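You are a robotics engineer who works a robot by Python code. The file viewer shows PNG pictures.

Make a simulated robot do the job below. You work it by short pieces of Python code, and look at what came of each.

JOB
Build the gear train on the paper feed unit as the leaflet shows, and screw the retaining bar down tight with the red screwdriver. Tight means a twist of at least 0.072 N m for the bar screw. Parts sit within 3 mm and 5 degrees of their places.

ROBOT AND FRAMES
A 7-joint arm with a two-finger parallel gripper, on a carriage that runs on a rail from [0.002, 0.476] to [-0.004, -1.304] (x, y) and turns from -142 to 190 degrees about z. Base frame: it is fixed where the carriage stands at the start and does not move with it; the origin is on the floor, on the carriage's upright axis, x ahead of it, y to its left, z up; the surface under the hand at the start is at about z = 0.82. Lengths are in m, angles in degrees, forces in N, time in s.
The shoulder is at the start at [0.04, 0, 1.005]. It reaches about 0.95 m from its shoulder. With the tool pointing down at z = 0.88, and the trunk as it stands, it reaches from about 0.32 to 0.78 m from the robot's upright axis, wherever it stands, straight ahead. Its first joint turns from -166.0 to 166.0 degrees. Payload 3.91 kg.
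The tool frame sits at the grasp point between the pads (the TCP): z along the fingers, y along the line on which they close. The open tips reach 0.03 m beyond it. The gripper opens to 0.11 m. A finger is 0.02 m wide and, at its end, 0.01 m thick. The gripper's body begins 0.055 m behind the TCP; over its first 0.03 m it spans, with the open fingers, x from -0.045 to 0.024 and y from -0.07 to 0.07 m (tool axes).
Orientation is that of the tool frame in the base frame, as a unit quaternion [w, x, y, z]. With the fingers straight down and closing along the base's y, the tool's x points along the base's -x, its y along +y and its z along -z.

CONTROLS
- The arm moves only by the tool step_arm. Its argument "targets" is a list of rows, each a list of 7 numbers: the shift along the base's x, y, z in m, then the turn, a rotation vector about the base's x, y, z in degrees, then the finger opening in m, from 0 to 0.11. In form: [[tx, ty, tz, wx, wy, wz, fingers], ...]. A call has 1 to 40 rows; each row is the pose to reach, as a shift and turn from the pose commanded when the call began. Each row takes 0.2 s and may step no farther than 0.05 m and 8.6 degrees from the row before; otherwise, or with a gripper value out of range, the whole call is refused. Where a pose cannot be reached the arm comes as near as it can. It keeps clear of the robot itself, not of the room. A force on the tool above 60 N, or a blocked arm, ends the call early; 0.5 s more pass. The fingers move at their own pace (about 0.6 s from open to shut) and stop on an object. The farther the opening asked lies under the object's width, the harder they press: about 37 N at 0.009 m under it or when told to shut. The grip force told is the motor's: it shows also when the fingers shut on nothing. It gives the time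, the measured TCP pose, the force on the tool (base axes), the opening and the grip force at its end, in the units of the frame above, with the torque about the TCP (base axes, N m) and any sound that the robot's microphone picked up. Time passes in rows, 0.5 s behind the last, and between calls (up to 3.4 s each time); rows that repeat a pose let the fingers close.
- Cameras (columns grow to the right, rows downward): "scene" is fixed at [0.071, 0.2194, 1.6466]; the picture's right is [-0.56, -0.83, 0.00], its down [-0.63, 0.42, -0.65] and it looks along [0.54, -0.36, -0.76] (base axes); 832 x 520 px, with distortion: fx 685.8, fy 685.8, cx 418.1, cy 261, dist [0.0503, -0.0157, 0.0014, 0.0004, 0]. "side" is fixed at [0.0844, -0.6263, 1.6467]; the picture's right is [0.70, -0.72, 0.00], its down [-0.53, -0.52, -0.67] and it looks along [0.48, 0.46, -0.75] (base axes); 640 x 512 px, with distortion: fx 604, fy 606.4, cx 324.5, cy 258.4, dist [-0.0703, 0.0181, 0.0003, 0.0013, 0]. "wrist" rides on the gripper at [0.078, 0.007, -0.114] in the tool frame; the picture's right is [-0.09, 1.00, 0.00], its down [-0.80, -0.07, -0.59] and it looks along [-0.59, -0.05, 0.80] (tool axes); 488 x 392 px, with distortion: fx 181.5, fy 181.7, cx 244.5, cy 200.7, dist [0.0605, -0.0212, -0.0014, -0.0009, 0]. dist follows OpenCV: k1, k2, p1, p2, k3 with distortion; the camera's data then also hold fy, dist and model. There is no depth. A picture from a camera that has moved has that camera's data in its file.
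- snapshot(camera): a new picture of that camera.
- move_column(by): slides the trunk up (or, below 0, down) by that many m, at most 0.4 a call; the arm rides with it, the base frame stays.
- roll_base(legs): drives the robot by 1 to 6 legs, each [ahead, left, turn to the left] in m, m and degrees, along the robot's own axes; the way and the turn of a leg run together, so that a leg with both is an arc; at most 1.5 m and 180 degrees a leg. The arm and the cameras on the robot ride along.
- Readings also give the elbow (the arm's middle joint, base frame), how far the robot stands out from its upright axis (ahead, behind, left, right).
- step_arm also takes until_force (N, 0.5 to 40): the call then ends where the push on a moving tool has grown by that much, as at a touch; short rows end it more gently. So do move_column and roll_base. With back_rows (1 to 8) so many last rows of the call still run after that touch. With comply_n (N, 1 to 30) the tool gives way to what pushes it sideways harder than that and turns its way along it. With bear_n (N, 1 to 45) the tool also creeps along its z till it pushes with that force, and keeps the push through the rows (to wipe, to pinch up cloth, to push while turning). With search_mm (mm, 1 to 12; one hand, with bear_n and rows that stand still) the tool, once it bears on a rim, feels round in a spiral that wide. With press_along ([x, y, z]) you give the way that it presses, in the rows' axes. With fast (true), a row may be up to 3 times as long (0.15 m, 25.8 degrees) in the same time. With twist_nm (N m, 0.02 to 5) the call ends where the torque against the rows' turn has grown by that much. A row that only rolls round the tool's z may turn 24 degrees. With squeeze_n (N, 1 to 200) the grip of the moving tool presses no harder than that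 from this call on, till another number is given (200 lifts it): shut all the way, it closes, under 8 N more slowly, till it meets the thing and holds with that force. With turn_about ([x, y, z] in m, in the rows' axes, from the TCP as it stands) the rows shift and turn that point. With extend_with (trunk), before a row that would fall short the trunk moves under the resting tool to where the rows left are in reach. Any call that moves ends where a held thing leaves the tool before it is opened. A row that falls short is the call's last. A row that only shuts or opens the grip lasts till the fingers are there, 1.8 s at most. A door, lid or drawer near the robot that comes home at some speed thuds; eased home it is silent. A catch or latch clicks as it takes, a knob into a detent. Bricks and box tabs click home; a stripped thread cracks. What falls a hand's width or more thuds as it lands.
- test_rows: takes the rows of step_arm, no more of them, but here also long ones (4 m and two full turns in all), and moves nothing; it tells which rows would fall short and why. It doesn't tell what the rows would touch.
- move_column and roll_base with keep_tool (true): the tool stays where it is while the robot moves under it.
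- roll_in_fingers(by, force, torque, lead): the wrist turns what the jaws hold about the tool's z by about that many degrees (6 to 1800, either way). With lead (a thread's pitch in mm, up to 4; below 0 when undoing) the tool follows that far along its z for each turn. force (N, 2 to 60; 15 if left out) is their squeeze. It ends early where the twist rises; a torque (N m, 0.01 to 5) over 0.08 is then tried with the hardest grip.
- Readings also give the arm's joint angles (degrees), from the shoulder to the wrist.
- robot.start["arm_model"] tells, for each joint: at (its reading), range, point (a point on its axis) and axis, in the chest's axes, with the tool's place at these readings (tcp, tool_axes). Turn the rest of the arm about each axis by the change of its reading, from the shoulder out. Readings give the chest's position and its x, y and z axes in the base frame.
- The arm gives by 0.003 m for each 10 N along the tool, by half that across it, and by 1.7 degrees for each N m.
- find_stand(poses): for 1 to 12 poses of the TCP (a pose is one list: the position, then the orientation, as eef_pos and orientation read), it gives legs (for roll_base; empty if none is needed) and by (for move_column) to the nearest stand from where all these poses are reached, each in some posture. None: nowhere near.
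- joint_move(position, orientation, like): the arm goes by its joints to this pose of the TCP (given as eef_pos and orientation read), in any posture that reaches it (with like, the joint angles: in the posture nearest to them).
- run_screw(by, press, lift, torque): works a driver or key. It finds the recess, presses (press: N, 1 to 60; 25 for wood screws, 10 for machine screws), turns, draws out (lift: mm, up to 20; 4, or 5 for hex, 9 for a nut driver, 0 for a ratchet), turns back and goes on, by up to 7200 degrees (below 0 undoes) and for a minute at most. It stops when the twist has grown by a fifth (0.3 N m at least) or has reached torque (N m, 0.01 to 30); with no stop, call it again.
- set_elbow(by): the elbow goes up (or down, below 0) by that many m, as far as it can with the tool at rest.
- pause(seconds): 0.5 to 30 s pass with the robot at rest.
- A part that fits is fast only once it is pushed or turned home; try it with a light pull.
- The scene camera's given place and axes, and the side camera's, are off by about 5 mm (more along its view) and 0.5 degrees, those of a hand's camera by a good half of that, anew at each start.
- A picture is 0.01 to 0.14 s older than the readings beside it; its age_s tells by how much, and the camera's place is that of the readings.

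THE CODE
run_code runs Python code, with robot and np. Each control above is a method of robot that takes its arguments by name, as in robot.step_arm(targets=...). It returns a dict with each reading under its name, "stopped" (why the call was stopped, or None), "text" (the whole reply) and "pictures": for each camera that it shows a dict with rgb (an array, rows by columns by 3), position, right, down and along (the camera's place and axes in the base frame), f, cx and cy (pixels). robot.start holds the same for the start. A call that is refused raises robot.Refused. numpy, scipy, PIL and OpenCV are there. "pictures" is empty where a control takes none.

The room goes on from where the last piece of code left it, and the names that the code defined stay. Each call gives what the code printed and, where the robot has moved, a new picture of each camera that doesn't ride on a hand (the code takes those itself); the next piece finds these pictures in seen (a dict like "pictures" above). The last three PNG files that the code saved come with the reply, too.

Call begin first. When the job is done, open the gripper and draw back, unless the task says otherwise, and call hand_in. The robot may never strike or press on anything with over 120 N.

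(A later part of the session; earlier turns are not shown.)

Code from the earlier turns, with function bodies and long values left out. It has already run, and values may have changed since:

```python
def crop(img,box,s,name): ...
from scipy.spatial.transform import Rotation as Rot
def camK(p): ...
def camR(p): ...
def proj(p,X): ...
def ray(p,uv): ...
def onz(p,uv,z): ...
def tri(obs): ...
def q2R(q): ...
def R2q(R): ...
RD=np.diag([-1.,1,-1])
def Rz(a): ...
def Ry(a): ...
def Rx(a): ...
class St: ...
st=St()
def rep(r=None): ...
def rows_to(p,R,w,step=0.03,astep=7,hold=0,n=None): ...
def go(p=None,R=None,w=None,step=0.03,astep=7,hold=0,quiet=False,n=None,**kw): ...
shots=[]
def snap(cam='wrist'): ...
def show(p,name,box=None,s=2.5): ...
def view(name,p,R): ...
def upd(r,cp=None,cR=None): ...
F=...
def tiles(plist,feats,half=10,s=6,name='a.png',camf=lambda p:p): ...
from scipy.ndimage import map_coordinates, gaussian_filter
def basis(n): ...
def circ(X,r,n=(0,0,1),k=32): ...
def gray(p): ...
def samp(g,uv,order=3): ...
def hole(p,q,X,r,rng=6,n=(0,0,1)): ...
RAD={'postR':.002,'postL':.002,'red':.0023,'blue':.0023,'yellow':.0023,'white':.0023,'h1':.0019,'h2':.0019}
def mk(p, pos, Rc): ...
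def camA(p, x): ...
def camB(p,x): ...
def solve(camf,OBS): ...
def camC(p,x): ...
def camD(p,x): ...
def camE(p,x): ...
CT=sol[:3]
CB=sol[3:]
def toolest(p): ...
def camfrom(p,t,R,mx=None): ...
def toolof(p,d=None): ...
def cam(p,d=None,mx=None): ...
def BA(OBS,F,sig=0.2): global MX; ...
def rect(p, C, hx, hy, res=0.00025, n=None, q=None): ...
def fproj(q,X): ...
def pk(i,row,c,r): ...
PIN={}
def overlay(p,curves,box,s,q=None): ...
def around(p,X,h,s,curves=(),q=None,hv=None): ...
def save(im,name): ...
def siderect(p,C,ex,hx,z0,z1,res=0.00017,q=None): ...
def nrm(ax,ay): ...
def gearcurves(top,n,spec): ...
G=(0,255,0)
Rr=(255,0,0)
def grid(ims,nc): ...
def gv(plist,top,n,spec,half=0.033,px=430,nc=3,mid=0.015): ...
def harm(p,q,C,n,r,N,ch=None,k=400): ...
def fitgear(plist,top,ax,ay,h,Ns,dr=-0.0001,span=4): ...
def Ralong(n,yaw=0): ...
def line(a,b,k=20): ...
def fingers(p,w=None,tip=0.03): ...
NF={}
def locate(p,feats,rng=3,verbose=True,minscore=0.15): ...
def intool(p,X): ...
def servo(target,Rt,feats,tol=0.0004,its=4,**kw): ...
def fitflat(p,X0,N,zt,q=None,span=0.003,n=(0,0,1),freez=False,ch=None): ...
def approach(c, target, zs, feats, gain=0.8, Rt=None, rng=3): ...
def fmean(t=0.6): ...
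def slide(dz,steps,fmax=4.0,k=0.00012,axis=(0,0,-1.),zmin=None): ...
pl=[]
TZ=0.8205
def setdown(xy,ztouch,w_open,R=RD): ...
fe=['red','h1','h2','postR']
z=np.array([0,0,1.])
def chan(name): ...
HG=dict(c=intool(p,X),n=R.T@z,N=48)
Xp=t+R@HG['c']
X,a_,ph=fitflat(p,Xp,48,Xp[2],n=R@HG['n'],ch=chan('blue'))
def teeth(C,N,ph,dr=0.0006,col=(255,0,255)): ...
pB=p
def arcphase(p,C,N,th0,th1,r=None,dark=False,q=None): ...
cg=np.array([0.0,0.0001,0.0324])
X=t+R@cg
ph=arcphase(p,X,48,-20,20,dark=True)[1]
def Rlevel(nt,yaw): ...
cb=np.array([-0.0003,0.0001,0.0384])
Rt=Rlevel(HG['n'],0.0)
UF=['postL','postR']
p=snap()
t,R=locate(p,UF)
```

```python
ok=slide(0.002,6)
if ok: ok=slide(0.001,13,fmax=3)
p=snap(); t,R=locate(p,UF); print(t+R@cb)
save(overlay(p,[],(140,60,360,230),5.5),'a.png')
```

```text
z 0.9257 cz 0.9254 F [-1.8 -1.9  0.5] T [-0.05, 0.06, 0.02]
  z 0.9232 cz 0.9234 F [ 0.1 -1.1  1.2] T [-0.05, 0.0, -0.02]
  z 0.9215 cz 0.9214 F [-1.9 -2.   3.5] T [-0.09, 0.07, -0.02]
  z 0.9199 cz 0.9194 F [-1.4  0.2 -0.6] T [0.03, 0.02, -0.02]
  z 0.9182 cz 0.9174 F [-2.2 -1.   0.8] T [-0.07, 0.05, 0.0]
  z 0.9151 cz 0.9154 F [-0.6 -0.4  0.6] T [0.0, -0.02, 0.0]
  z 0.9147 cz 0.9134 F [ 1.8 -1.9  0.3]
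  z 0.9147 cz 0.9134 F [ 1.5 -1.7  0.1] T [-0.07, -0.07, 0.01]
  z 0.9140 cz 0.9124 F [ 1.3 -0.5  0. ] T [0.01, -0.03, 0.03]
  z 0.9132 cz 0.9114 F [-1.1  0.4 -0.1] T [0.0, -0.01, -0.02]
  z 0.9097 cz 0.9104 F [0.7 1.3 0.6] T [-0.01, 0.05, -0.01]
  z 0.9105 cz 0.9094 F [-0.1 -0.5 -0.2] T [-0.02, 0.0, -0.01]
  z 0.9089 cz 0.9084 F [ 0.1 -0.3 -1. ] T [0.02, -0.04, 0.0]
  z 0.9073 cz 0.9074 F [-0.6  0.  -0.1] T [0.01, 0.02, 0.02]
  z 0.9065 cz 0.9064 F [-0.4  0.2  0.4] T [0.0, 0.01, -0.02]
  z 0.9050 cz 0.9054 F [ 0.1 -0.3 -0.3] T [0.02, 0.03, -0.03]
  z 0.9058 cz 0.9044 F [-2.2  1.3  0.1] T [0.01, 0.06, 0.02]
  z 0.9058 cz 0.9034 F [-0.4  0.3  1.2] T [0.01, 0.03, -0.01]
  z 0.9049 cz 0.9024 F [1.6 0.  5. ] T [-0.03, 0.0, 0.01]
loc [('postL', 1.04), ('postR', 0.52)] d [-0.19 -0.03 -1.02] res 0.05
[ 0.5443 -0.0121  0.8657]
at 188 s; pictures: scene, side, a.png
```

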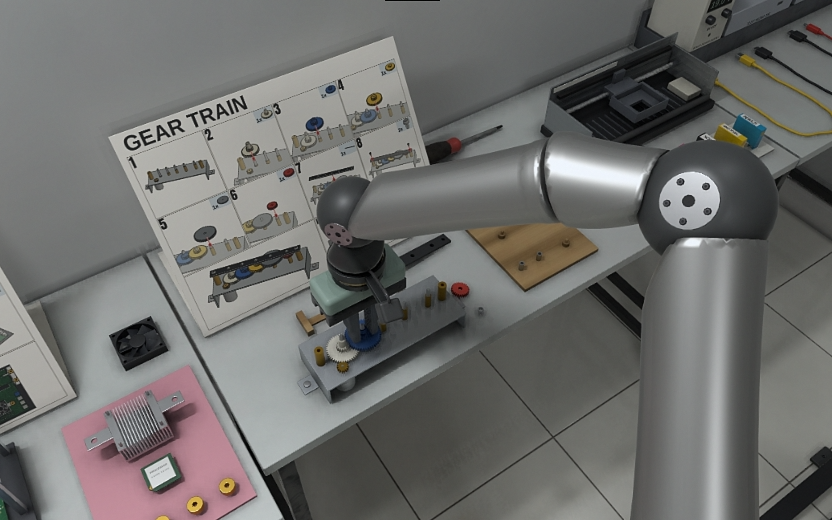

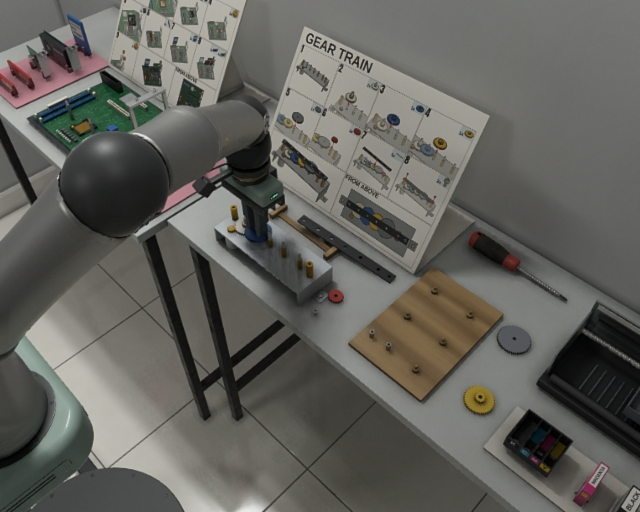

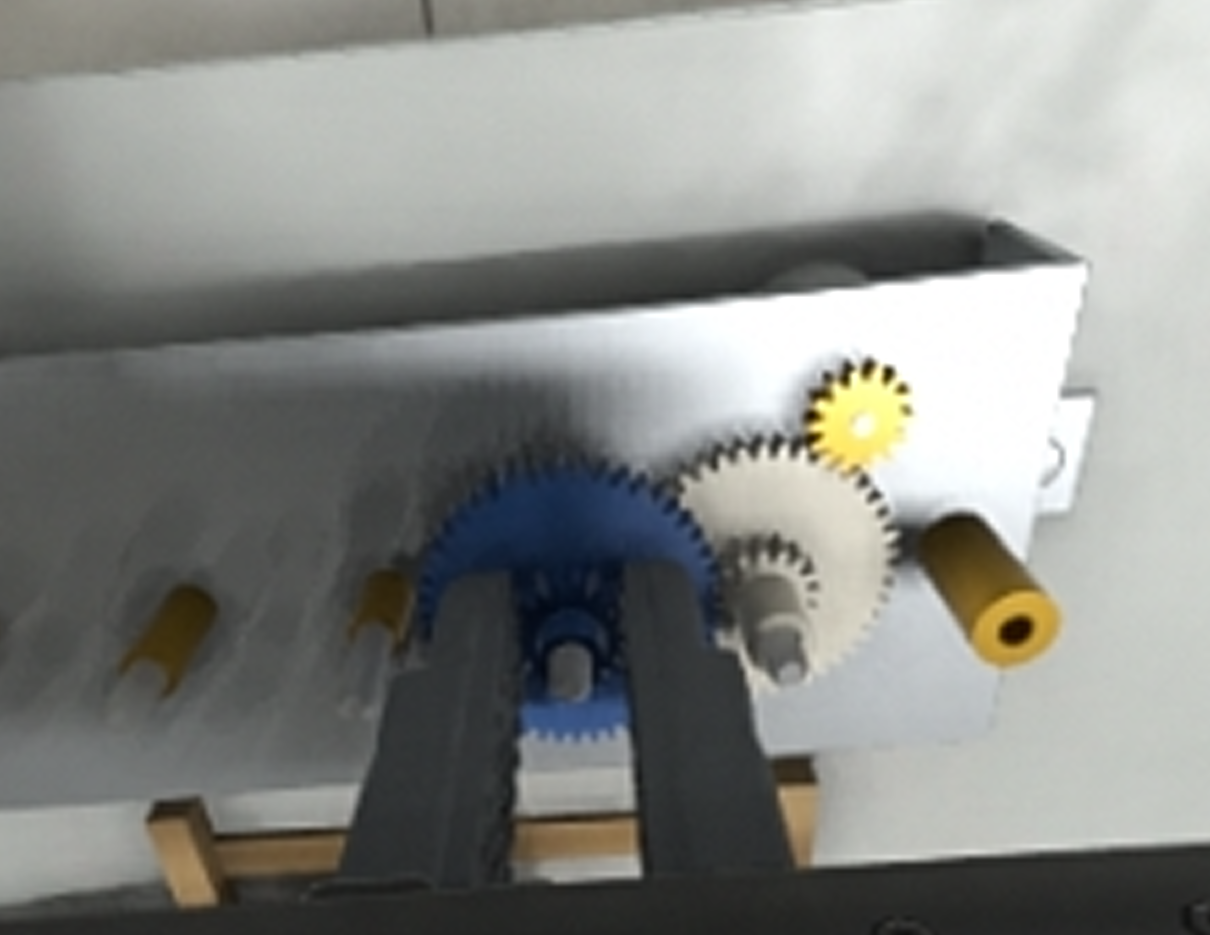

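```python
go(st.cp+[0,0,0.0012],quiet=True)
go(w=0.025,hold=2)
go(st.cp+[0,0,0.045],step=0.015,quiet=True)
pl=[]
for P_,R_ in [([0.59,-0.015,0.935],RD),([0.515,-0.015,0.925],Ry(-45)@RD)]:
    go(P_,R_,w=0.11,quiet=True); p=snap(); locate(p,UF); pl.append(p)
save(np.vstack([siderect(pl[1],[0.545,-0.01],[0,-1,0],0.07,0.84,0.9,0.00011)]),'b.png')
C2=np.r_[PIN[2][:2],0.8783]
for s_ in pl:
    print([ (N,np.round(abs(h_),3),np.round(np.angle(h_),2)) for N in (14,15,16,17,18,19,20) for h_ in [harm(s_,cam(s_),C2,z,N*0.0005,N)]])
    print(arcphase(s_,C2,18,130,230,r=0.009))
save(grid([rect(s_,C2,0.013,0.013,0.00006) for s_ in pl],2),'c.png')
go([0.55,-0.2,0.97],RD,quiet=True)
go([0.567,-0.48,0.92],RD,w=0.04)
p=snap(); locate(p,['h1','h2']); show(p,'a.png',(60,0,460,260),3.3); pY=p
```

```text
t 189.7 p [0.5446, -0.0133, 0.902] rot [ 0.34 -0.46 -0.23] F [0.5, 0.1, 0.2] T [0.03, 0.0, 0.01] w 0.025 g 0.0 stop None 
loc [('postL', 0.72), ('postR', 0.6)] d [-0.28  0.07  0.1 ] res 0.03
loc [('postL', 0.52), ('postR', 0.28)] d [-0.1  -0.17  0.88] res 0.05
[(14, np.float64(0.001), np.float64(-0.54)), (15, np.float64(0.004), np.float64(0.81)), (16, np.float64(0.012), np.float64(0.3)), (17, np.float64(0.024), np.float64(1.74)), (18, np.float64(0.053), np.float64(-2.35)), (19, np.float64(0.024), np.float64(1.56)), (20, np.float64(0.005), np.float64(0.25))]
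(np.float64(15.6), np.float64(-1.9945452286347831))
[(14, np.float64(0.005), np.float64(-1.58)), (15, np.float64(0.006), np.float64(1.05)), (16, np.float64(0.012), np.float64(-1.3)), (17, np.float64(0.012), np.float64(1.14)), (18, np.float64(0.017), np.float64(-1.61)), (19, np.float64(0.014), np.float64(1.22)), (20, np.float64(0.015), np.float64(-1.09))]
(np.float64(8.2), np.float64(-1.6488942945217178))
t 198.7 p [0.567, -0.4813, 0.9197] rot [ 0.23  0.23 -0.11] F [-0.4, -0.5, 0.3] T [0.02, 0.03, -0.02] w 0.0622 g 0.2 stop None 
loc [('h1', 1.37), ('h2', 1.39)] d [0.17 0.16 0.26] res 0.04
at 199 s; pictures: scene, side, b.png, c.png, a.png
```

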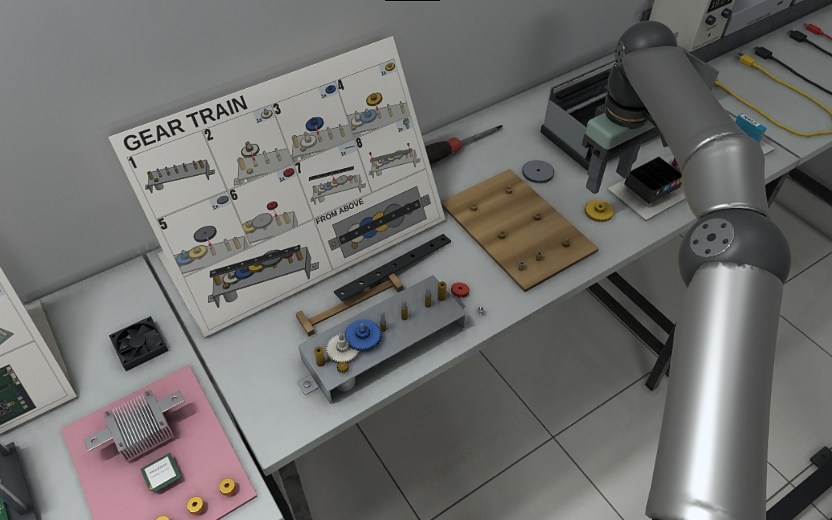

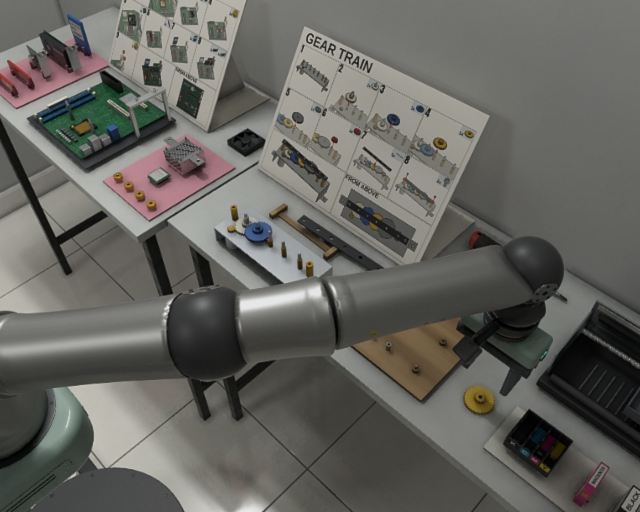

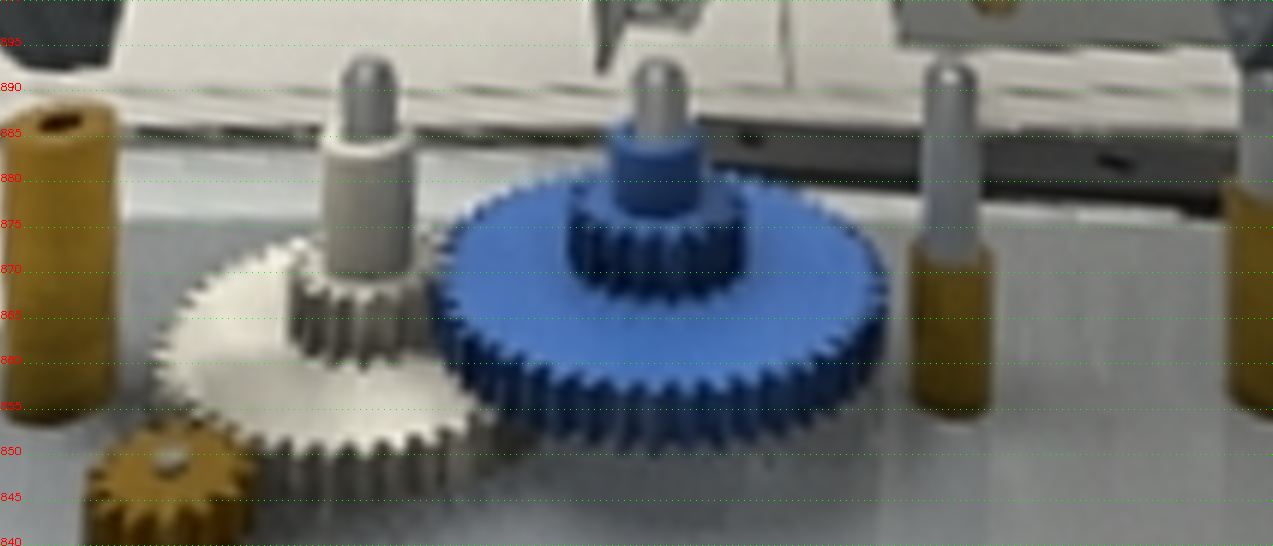

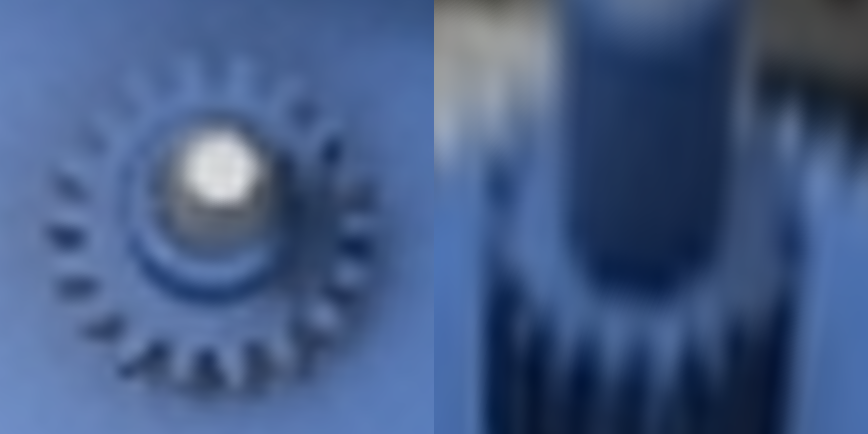

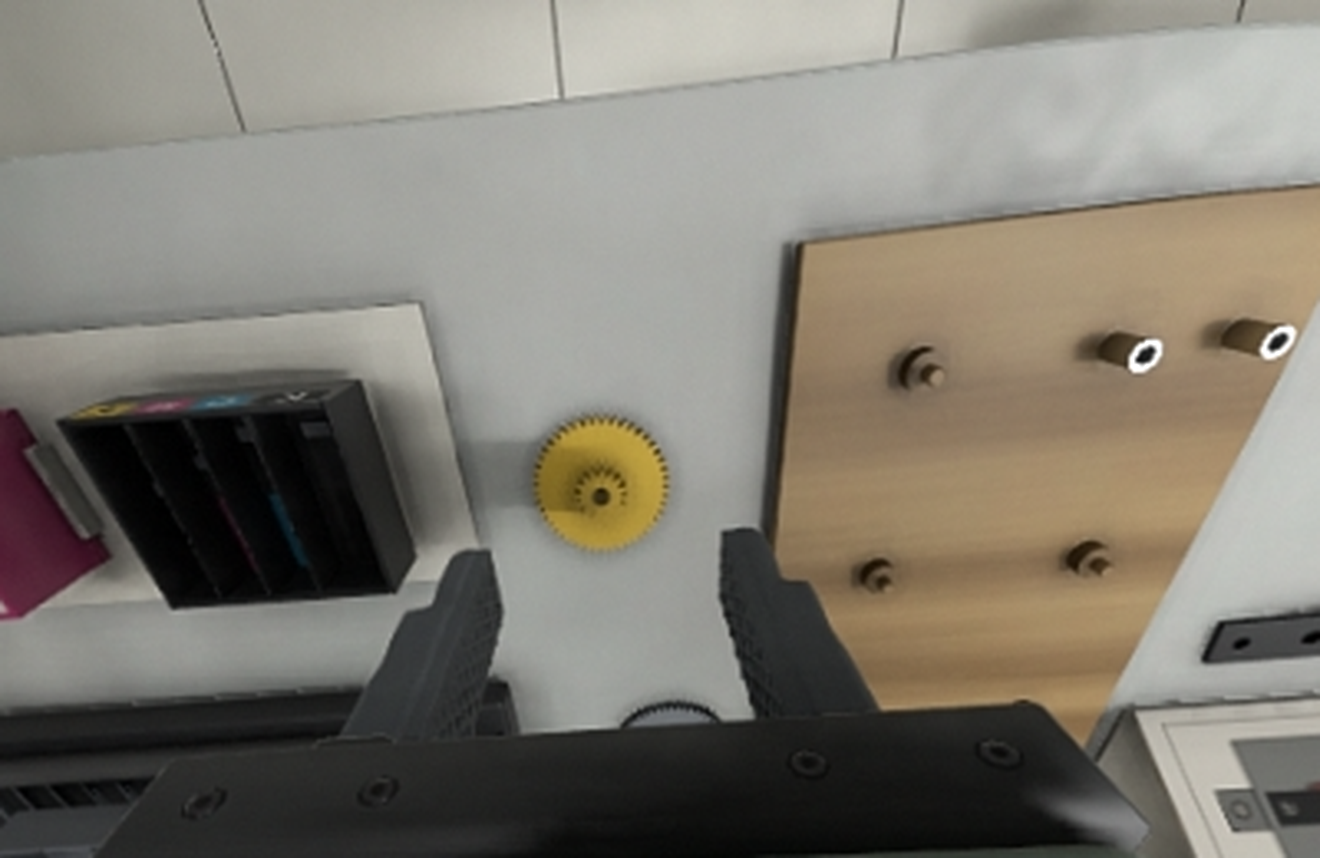

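```python
q=cam(pY); X0=onz(q,(60+601/3.3,496/3.3),TZ+0.013)[0]
uv,s=hole(pY,q,X0,0.0026,3); F['yellow']=onz(q,uv,TZ+0.013)[0]; NF['yellow']=z; print(F['yellow'],fitflat(pY,F['yellow'],46,TZ+0.006))
go(np.r_[F['yellow'][:2],0.89],RD,w=0.03,hold=3)
p=approach(np.zeros(3),F['yellow'],[0.880,0.872,0.866,0.862],['yellow'],Rt=RD,gain=0.7)
t,R=toolof(p)
go(st.cp+np.r_[(F['yellow']-t)[:2]*0.5,0.8585-t[2]],step=0.002,until_force=3)
p=snap(); t,R=locate(p,['yellow']); print(t,intool(p,F['yellow'])*1000)
save(overlay(p,fingers(p)+gearcurves(F['yellow'],z,[(0,0.009,G),(0.007,0.024,Rr)]),(170,100,320,230),8),'a.png')
```

```text
[ 0.5672 -0.4828  0.8335] (array([ 0.5673, -0.4826,  0.8265]), np.float64(0.04126480611832469), np.float64(1.5773494217808237))
t 200.5 p [0.566, -0.4813, 0.8899] rot [-0.11  0.57 -0.11] F [0.5, 0.0, -0.7] T [0.03, -0.01, -0.03] w 0.0299 g 0.0 stop None 
 at z 0.8902 err [ 0.88 -0.52] rot err [ 0.15 -0.54  0.12] F [0.5, 0.0, -0.7]
 at z 0.8800 err [0.37 0.46] rot err [-0.03  0.21  0.14] F [0.5, -0.4, 0.4]
 at z 0.8720 err [-1.44  0.48] rot err [-0.07  0.24  0.11] F [-0.7, -0.2, 0.2]
 at z 0.8662 err [0.67 0.  ] rot err [-0.02  0.21  0.05] F [-0.6, -0.7, 1.1]
 at z 0.8614 err [-1.    1.02] rot err [ 0.12 -0.2   0.13] F [0.8, -0.8, 0.4]
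t 204.4 p [0.5685, -0.4822, 0.8586] rot [-0.11  0.23 -0.11] F [0.8, 1.0, 0.3] T [-0.01, 0.0, -0.01] w 0.0299 g 0.1 stop None 
loc [('yellow', 0.3)] d [-0.81 -0.51 -0.41] res 0.07
[ 0.5677 -0.4828  0.8581] [ 0.4352 -0.0076 24.5873]
at 204 s; pictures: scene, side, a.png
```

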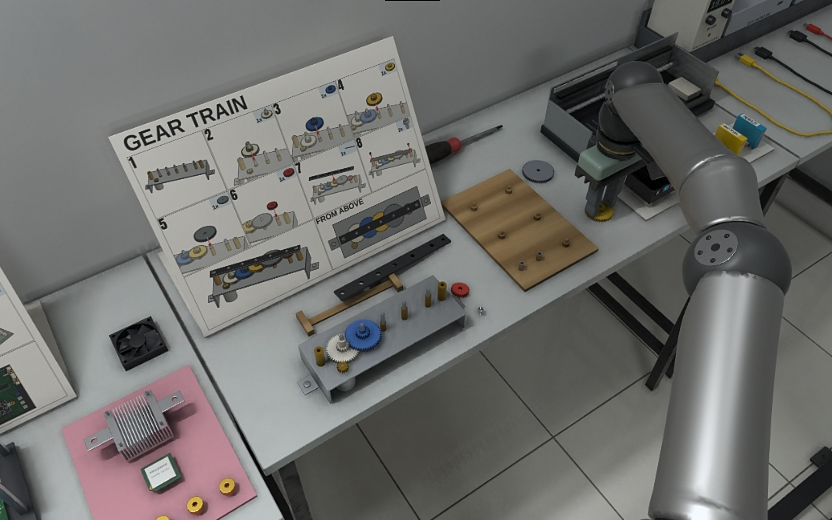

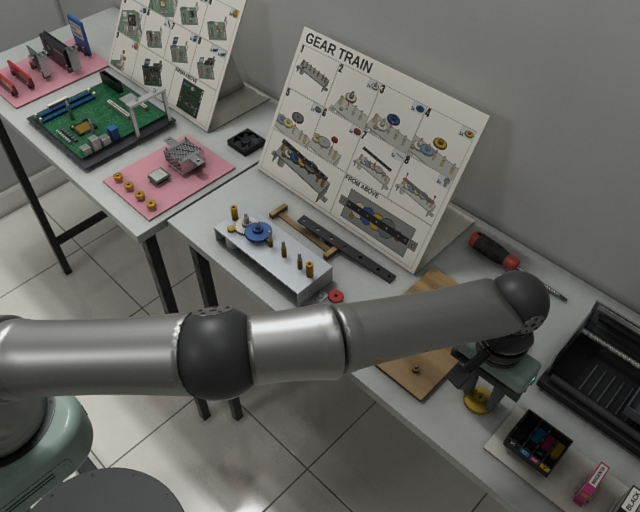

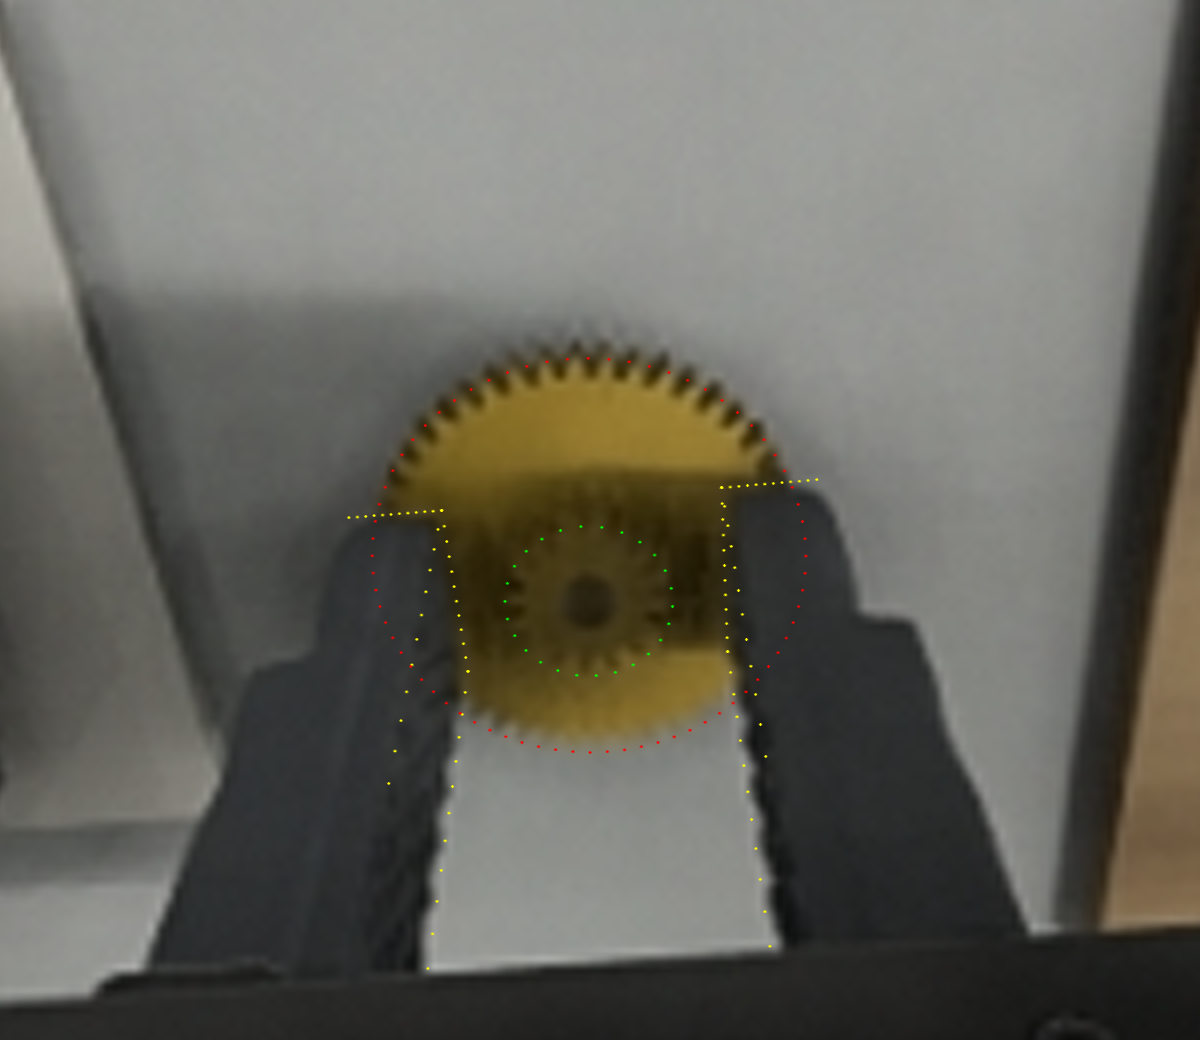

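```python
go(w=0.0,hold=3,squeeze_n=15)
p2=snap(); 
X,a_,ph=fitflat(p2,F['yellow'],46,toolof(p2)[0][2]-0.0316); print(intool(p2,X)*1000,a_,ph)
HG=dict(c=intool(p2,X),n=R.T@z,N=46); print(HG)
go(st.cp+[0,0,0.03],step=0.01,quiet=True); go([0.56,-0.42,0.96],quiet=True); go([0.545,-0.0446,0.96],RD)
p=snap(); t,R=locate(p,UF); print(t)
Xp=t+R@HG['c']; X,a_,ph=fitflat(p,Xp,46,Xp[2],n=R@HG['n']); print('inhand',intool(p,X)*1000,HG['c']*1000,a_,ph)
print(arcphase(p,X,46,150,210),arcphase(p,X,46,-20,20,dark=True), 'blue pin',arcphase(p,C2,18,130,230,r=0.009))
save(overlay(p,[teeth(X,46,ph,0.001),(circ(X+[0,0,0.007],0.0027),G),teeth(C2,18,-2.2,0.001)],(200,120,300,205),13),'a.png')
```

```text
t 206.2 p [0.5685, -0.4822, 0.8586] rot [-0.11  0.23 -0.11] F [0.0, -0.8, 0.5] T [0.01, 0.02, -0.01] w 0.0142 g 13.2 stop None 
[ 0.4628  0.4816 31.6008] 0.05091984971375709 0.9415272226566685
{'c': array([0.0005, 0.0005, 0.0316]), 'n': array([ 0.0036, -0.0024, -1.    ]), 'N': 46}
t 211.6 p [0.5452, -0.0452, 0.9616] rot [-0.11  0.23 -0.11] F [-0.1, 0.0, 0.0] T [0.02, -0.03, 0.04] w 0.0141 g 13.6 stop None 
loc [('postL', 1.22), ('postR', 0.55)] d [ 0.32  0.48 -0.97] res 0.12
[ 0.5456 -0.0447  0.9602]
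inhand [ 0.347   0.1177 31.6011] [ 0.4628  0.4816 31.6008] 0.037904093601461734 1.5394443358561813
(np.float64(3.3), np.float64(1.7548870458464918)) (np.float64(20.2), np.float64(-1.528473762991791)) blue pin (np.float64(13.1), np.float64(-2.1453911443662506))
at 212 s; pictures: scene, side, a.png
```

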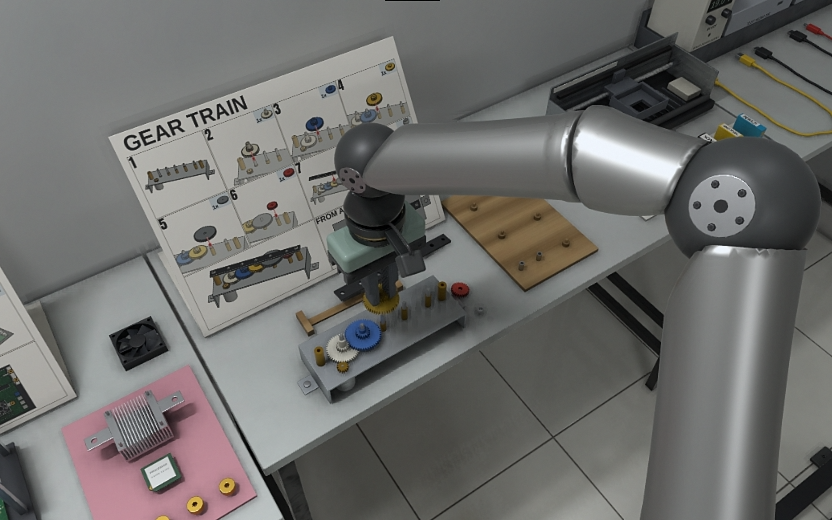

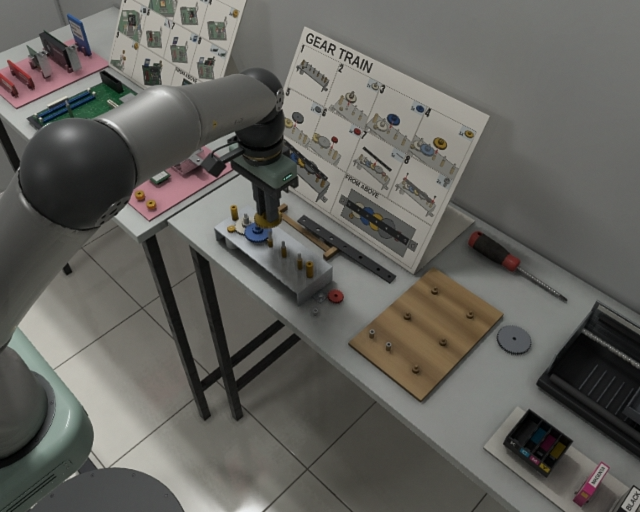

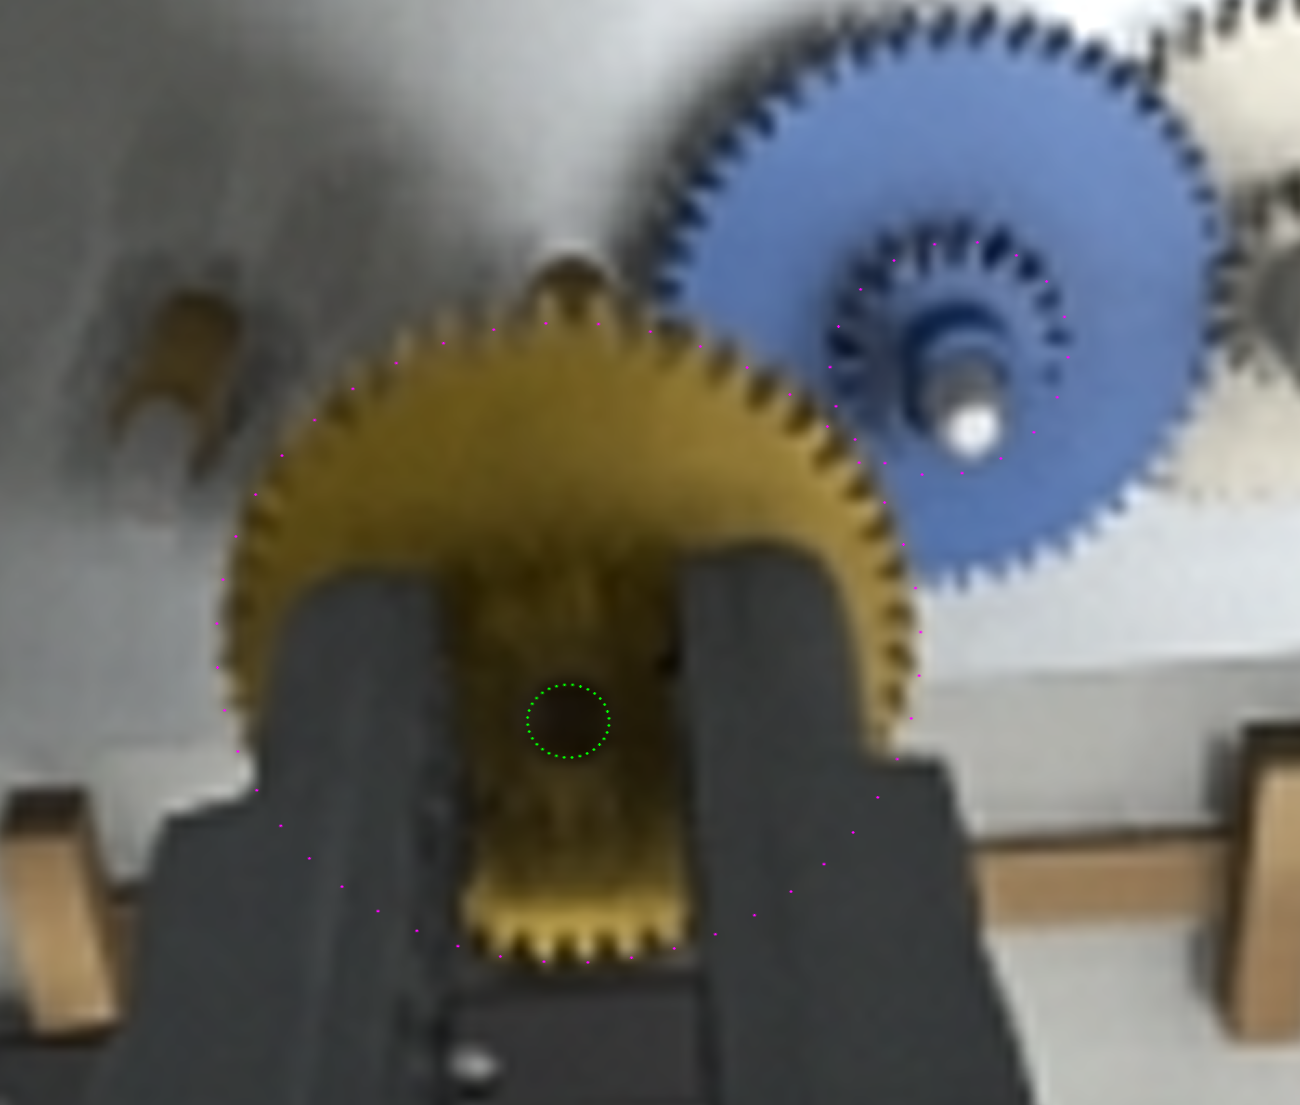

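```python
def meshyaw(NA,phA,NB,phB,alpha=-90.17):
    need=np.pi-(NA*np.radians(alpha)+phA)-NB*np.radians(alpha+180)
    return np.degrees(np.angle(np.exp(1j*(phB-need))))/NB
dy=meshyaw(18,-2.15,46,1.57); print(dy)
cb=np.array([0.0003,0.0001,0.0376]); Rt=Rlevel(HG['n'],dy-0.11)
go([0.545,-0.0446,0.950],Rt,quiet=True)
p=approach(cb,PIN[3],[0.908,0.904,0.901,0.8985,0.8965,0.895],UF,Rt=Rt,gain=0.6)
ok=slide(0.001,7)
if ok: ok=slide(0.002,3)
if ok: ok=slide(0.001,13,fmax=3)
p=snap(); t,R=locate(p,UF); print(t+R@cb)
save(overlay(p,[],(140,60,360,230),5.5),'a.png')
```

```text
2.9540966930959116
 at z 0.9131 err [-0.54 -0.21] rot err [-0.04 -0.01  0.53] F [-0.6, -0.3, 0.0]
 at z 0.9079 err [-0.06  0.68] rot err [-0.06  0.06  0.04] F [-0.3, 0.0, -0.3]
 at z 0.9037 err [ 0.53 -0.17] rot err [-0.07  0.03 -0.01] F [0.0, -0.7, -0.2]
 at z 0.9009 err [ 0.13 -0.74] rot err [-0.04 -0.01  0.04] F [0.9, -0.4, -1.1]
 at z 0.8988 err [0.63 0.29] rot err [-0.07 -0.03  0.04] F [0.5, -0.2, 0.1]
 at z 0.8952 err [0.49 0.65] rot err [ 0.39 -0.29  0.09] F [-0.2, 0.0, -0.6]
 at z 0.8963 err [-0.99  0.14] rot err [-0.06 -0.05  0.03] F [0.2, -1.2, 0.1]
  z 0.9349 cz 0.9333 F [-0.5  0.2  0.1] T [0.01, 0.02, -0.03]
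  z 0.9333 cz 0.9323 F [-0.7  0.3  1.3] T [0.03, 0.02, 0.01]
  z 0.9316 cz 0.9313 F [-0.7  0.1 -0.7] T [0.02, -0.01, 0.04]
  z 0.9300 cz 0.9303 F [-2.4  1.3  1. ] T [0.0, 0.07, -0.02]
  z 0.9301 cz 0.9293 F [-0.4  0.2 -0.4] T [0.01, 0.0, 0.0]
  z 0.9294 cz 0.9283 F [-1.2 -0.2  1.3] T [0.05, 0.09, -0.02]
  z 0.9276 cz 0.9273 F [ 0.8  0.4 -0.3] T [0.02, 0.03, 0.03]
  z 0.9276 cz 0.9263 F [-1.1  0.4 -0.5]
  z 0.9276 cz 0.9263 F [-0.5 -0.1  0.1] T [0.04, -0.01, 0.04]
  z 0.9268 cz 0.9243 F [-0.3  0.1 -1. ] T [0.05, 0.0, 0.02]
  z 0.9237 cz 0.9223 F [ 0.1 -0.1 -0.5] T [0.01, 0.0, -0.01]
  z 0.9209 cz 0.9203 F [ 0.4 -0.8  0.3]
  z 0.9209 cz 0.9203 F [-0.2 -0.5  0. ] T [0.02, 0.0, -0.03]
  z 0.9206 cz 0.9193 F [ 0.  -0.1  0.2] T [0.01, -0.01, 0.02]
  z 0.9196 cz 0.9183 F [ 0.5  0.  -0.8] T [0.0, 0.0, 0.04]
  z 0.9178 cz 0.9173 F [0.4 0.3 0.3] T [0.01, 0.0, 0.01]
  z 0.9162 cz 0.9163 F [0.3 0.5 0.3] T [0.03, 0.01, 0.0]
  z 0.9150 cz 0.9153 F [ 0.1  0.3 -0.4] T [0.03, -0.01, 0.03]
  z 0.9151 cz 0.9143 F [-1.1 -0.3 -0.1] T [0.02, -0.01, 0.03]
  z 0.9129 cz 0.9133 F [ 0.3 -0.7 -0.3] T [0.01, -0.01, 0.03]
  z 0.9136 cz 0.9123 F [-0.5  0.5 -0.7] T [0.01, -0.01, -0.01]
  z 0.9124 cz 0.9113 F [-2.5 -1.2  0.4] T [-0.04, 0.04, 0.0]
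  z 0.9109 cz 0.9103 F [0.  0.  0.7] T [-0.04, 0.01, 0.01]
  z 0.9105 cz 0.9093 F [ 1.1 -0.5  2. ] T [-0.02, 0.0, 0.0]
  z 0.9105 cz 0.9083 F [1.  0.4 2.4] T [0.01, -0.03, 0.0]
  z 0.9097 cz 0.9073 F [ 0.9 -1.1  7.6]
loc [('postL', 1.11), ('postR', 0.53)] d [-0.63  0.19  0.13] res 0.04
[ 0.5449 -0.0443  0.8724]
at 245 s; pictures: scene, side, a.png
```

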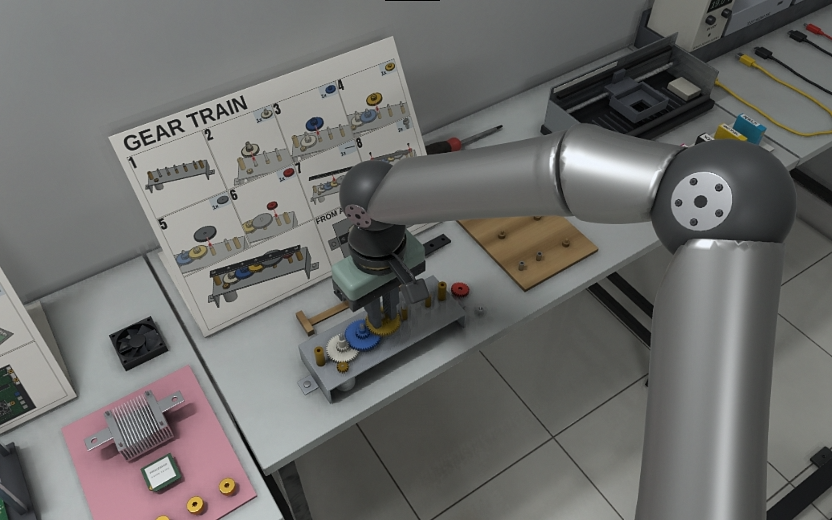

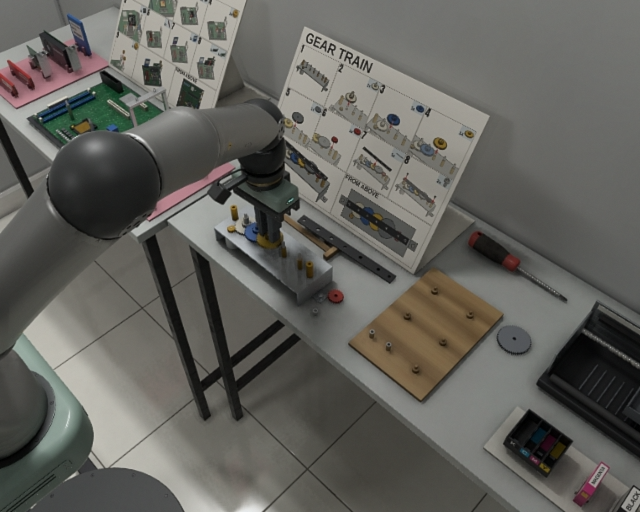

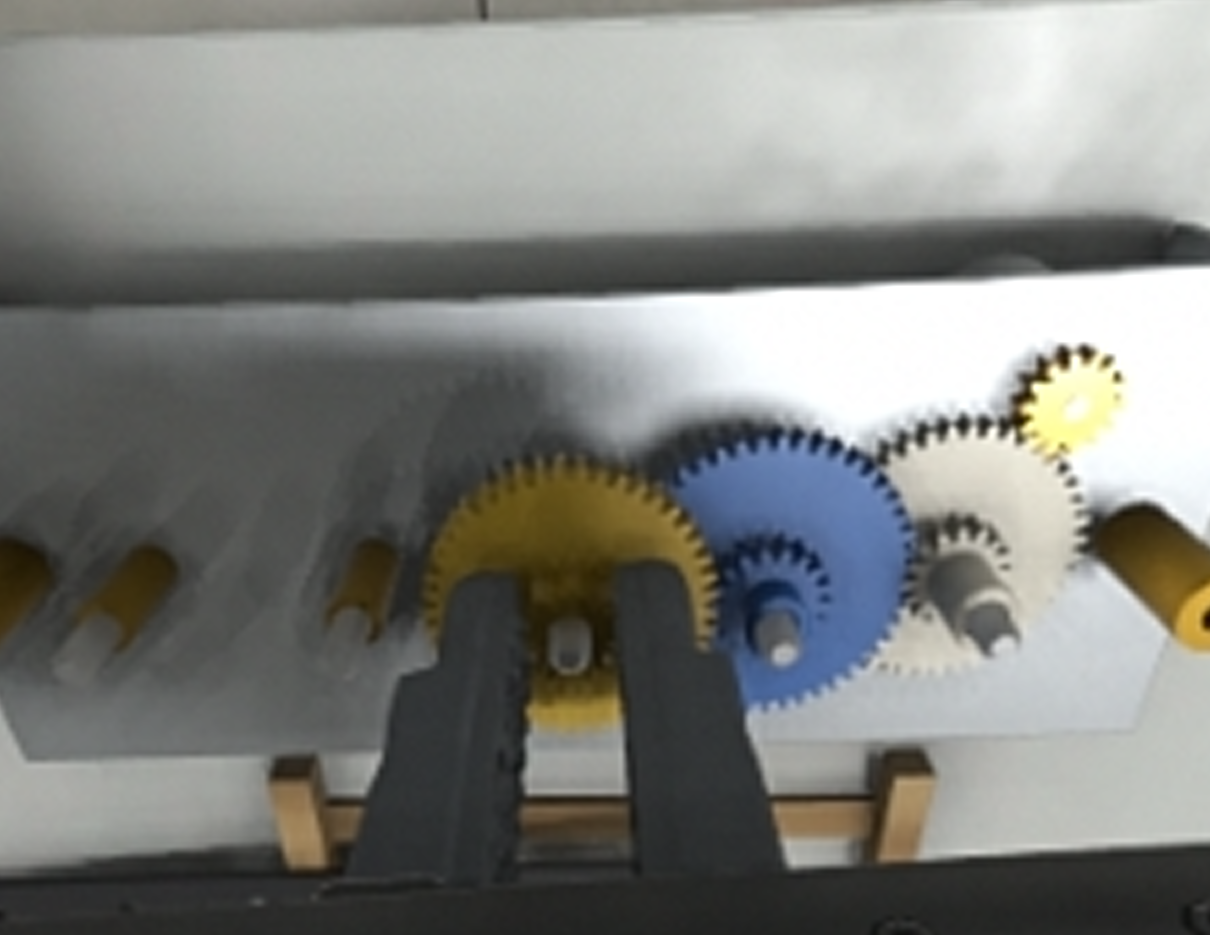

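```python
go(st.cp+[0,0,0.002],quiet=True)
go(w=0.024,hold=2)
go(st.cp+[0,0,0.045],step=0.015,quiet=True)
pl=[]
for P_,R_ in [([0.515,-0.04,0.925],Ry(-45)@RD),([0.595,-0.045,0.94],RD)]:
    go(P_,R_,w=0.11,quiet=True); p=snap(); locate(p,UF); pl.append(p)
save(np.vstack([siderect(pl[0],[0.545,-0.02],[0,-1,0],0.08,0.84,0.9,0.000125)]),'b.png')
C3=np.r_[PIN[3][:2],0.8853]
for s_ in pl:
    print([ (N,np.round(abs(h_),3),np.round(np.angle(h_),2)) for N in (14,15,16,17,18) for h_ in [harm(s_,cam(s_),C3,z,N*0.0005,N)]])
    print(arcphase(s_,C3,16,130,230,r=0.008))
save(grid([rect(s_,C3,0.013,0.013,0.00006) for s_ in pl],2),'c.png')
go([0.56,-0.045,0.99],RD,quiet=True)
r=robot.roll_base(legs=[[0,-0.24,0]]); upd(r); print(r['text'])
```

```text
t 246.8 p [0.5432, -0.045, 0.9091] rot [-0.23  0.11  2.86] F [-0.1, -0.6, 0.1] T [0.03, -0.02, -0.01] w 0.0239 g 0.0 stop None 
loc [('postL', 0.42), ('postR', 0.35)] d [ 0.28  0.41 -0.57] res 0.05
loc [('postL', 0.87), ('postR', 0.7)] d [ 0.35 -0.18 -0.53] res 0.04
[(14, np.float64(0.012), np.float64(1.94)), (15, np.float64(0.018), np.float64(-1.1)), (16, np.float64(0.019), np.float64(1.88)), (17, np.float64(0.022), np.float64(-0.85)), (18, np.float64(0.017), np.float64(2.24))]
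(np.float64(14.1), np.float64(2.1201947199707796))
[(14, np.float64(0.017), np.float64(-1.8)), (15, np.float64(0.036), np.float64(-0.27)), (16, np.float64(0.066), np.float64(1.5)), (17, np.float64(0.037), np.float64(-0.92)), (18, np.float64(0.014), np.float64(-2.98))]
(np.float64(21.7), np.float64(1.9568225172794538))
time: 254.9
eef_pos: [0.5568, -0.2769, 0.989]
orientation: [-0.001, 0.002, 1.0, 0.001]
force: [0.1, -0.5, 0.7]
wrist_torque: [0.0, 0.03, -0.05]
width: 0.1096
grip_force: 0.1
joint angles: [47.9, 38.0, 62.5, 95.6, -35.6, 69.0, 23.3]
elbow: [0.2295, -0.3932, 1.298]
trunk travel left (down, up): [-0.451, 0.139]
robot x, y, heading: [-0.0028, -0.2321, 0.2]
stands out: [0.61, 0.209, 0.918, 1.283]
chest position: [-0.0015, -0.2317, 1.0062]
chest axes: [[1.0, 0.0, 0.0], [0.0, 1.0, 0.0001], [0.0, -0.0001, 1.0]]
at 255 s; pictures: scene, side, b.png, c.png
```

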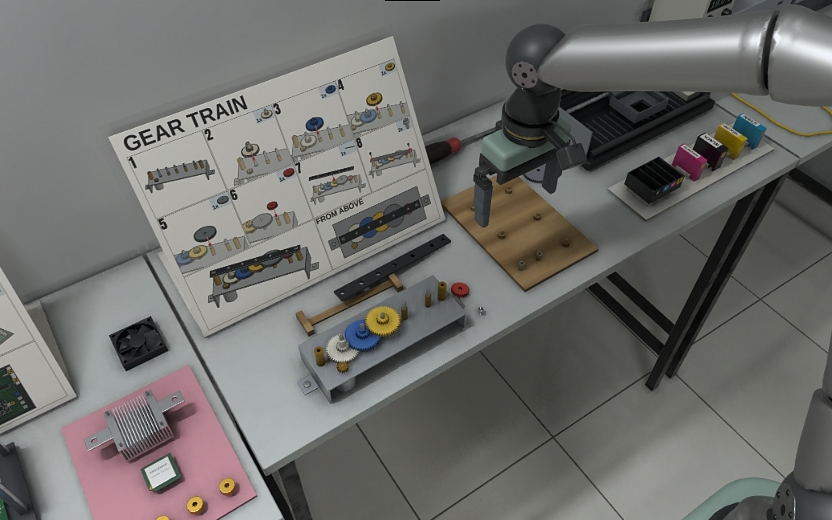

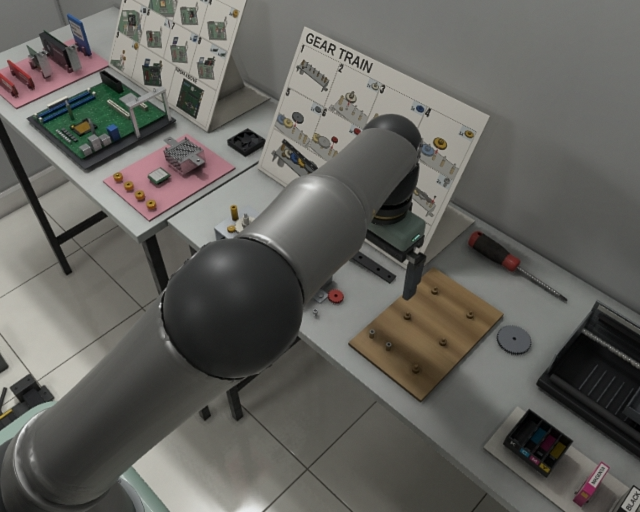

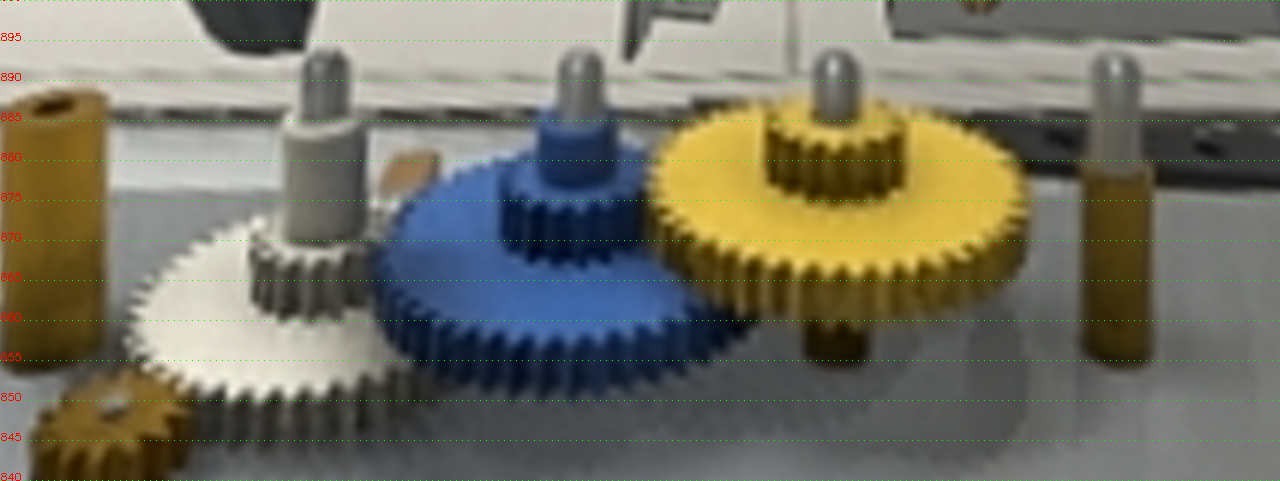

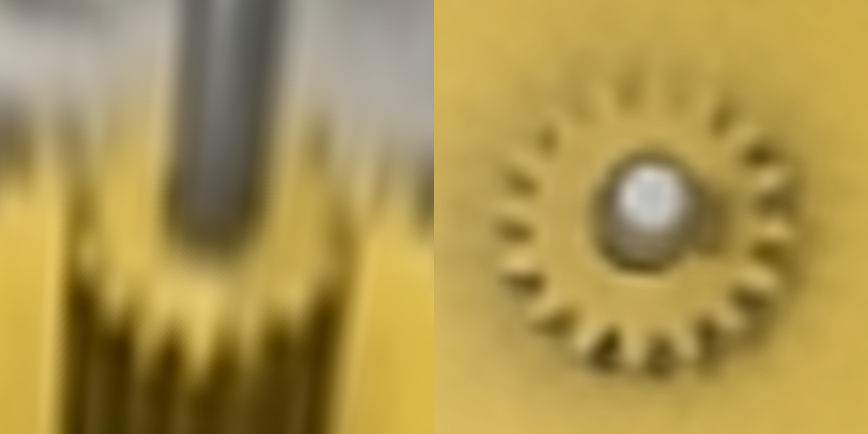

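```python
for P_ in ([0.58,-0.26,0.94],[0.60,-0.22,0.94],[0.57,-0.29,0.93]):
    go(P_,RD,quiet=True); p=snap(); t,R=locate(p,['h1','h2','red','postR'],rng=5); print((t-p['tp'])*1000,(p['position']-p['tp']-R@CT-CB)*1000)
go([0.66,-0.40,0.96],Rz(-45)@RD,quiet=True); pa=snap()
go([0.70,-0.46,0.93],Rz(-90)@RD,w=0.075); pb=snap()
show(pb,'a.png',(60,0,460,260),3.3)
X0=np.array([0.70,-0.459,TZ+0.006])
o=[(cam(s_),hole(s_,cam(s_),X0,0.0026,5)[0]) for s_ in (shots[16],shots[17],pa,pb)]
print(tri(o)); print([onz(q_,u_,TZ+0.006) for q_,u_ in o])
F['gray']=onz(*o[-1],TZ+0.006)[0]; RAD['gray']=0.0026
for N in (52,54,56): print(N,fitflat(pb,F['gray'],N,TZ+0.006,span=0.001))
```

```text
loc [('h1', 0.65), ('h2', 0.86), ('red', 0.57), ('postR', 0.97)] d [-0.51  0.25  0.32] res 0.11
[-0.6494  0.4229  0.503 ] [-0.3586  0.1553  0.3231]
loc [('h1', 0.55), ('h2', 0.93), ('red', 0.54), ('postR', 0.67)] d [-0.65 -0.59 -0.18] res 0.1
[-0.3811  0.1735 -0.3317] [ 0.358   1.1735 -0.3925]
loc [('h1', 0.66), ('h2', 0.68), ('red', 0.77), ('postR', 1.23)] d [-0.04 -0.35  0.02] res 0.17
[-0.1091  0.2135  0.1073] [-0.2754  0.9692  0.1025]
t 261.7 p [0.7003, -0.4591, 0.9306] rot [ -0.13   0.   -89.92] F [-0.3, -0.8, 0.7] T [-0.03, 0.02, 0.02] w 0.0748 g 0.0 stop None 
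(array([ 0.6986, -0.4612,  0.8263]), [array([-0.2,  0.6]), array([-0. ,  0.1]), array([-0.2, -0.6]), array([ 0.1, -0.1])])
[array([[ 0.6976, -0.4606,  0.8265]]), array([[ 0.6984, -0.461 ,  0.8265]]), array([[ 0.6995, -0.4617,  0.8265]]), array([[ 0.6984, -0.4612,  0.8265]])]
52 (array([ 0.6993, -0.4601,  0.8265]), np.float64(0.021569329870514832), np.float64(-2.9715318982757766))
54 (array([ 0.6989, -0.4614,  0.8265]), np.float64(0.02102101344505086), np.float64(0.7364938526158614))
56 (array([ 0.6973, -0.46  ,  0.8265]), np.float64(0.01705834588157703), np.float64(-2.5052052318223694))
at 262 s; pictures: scene, side, a.png
```

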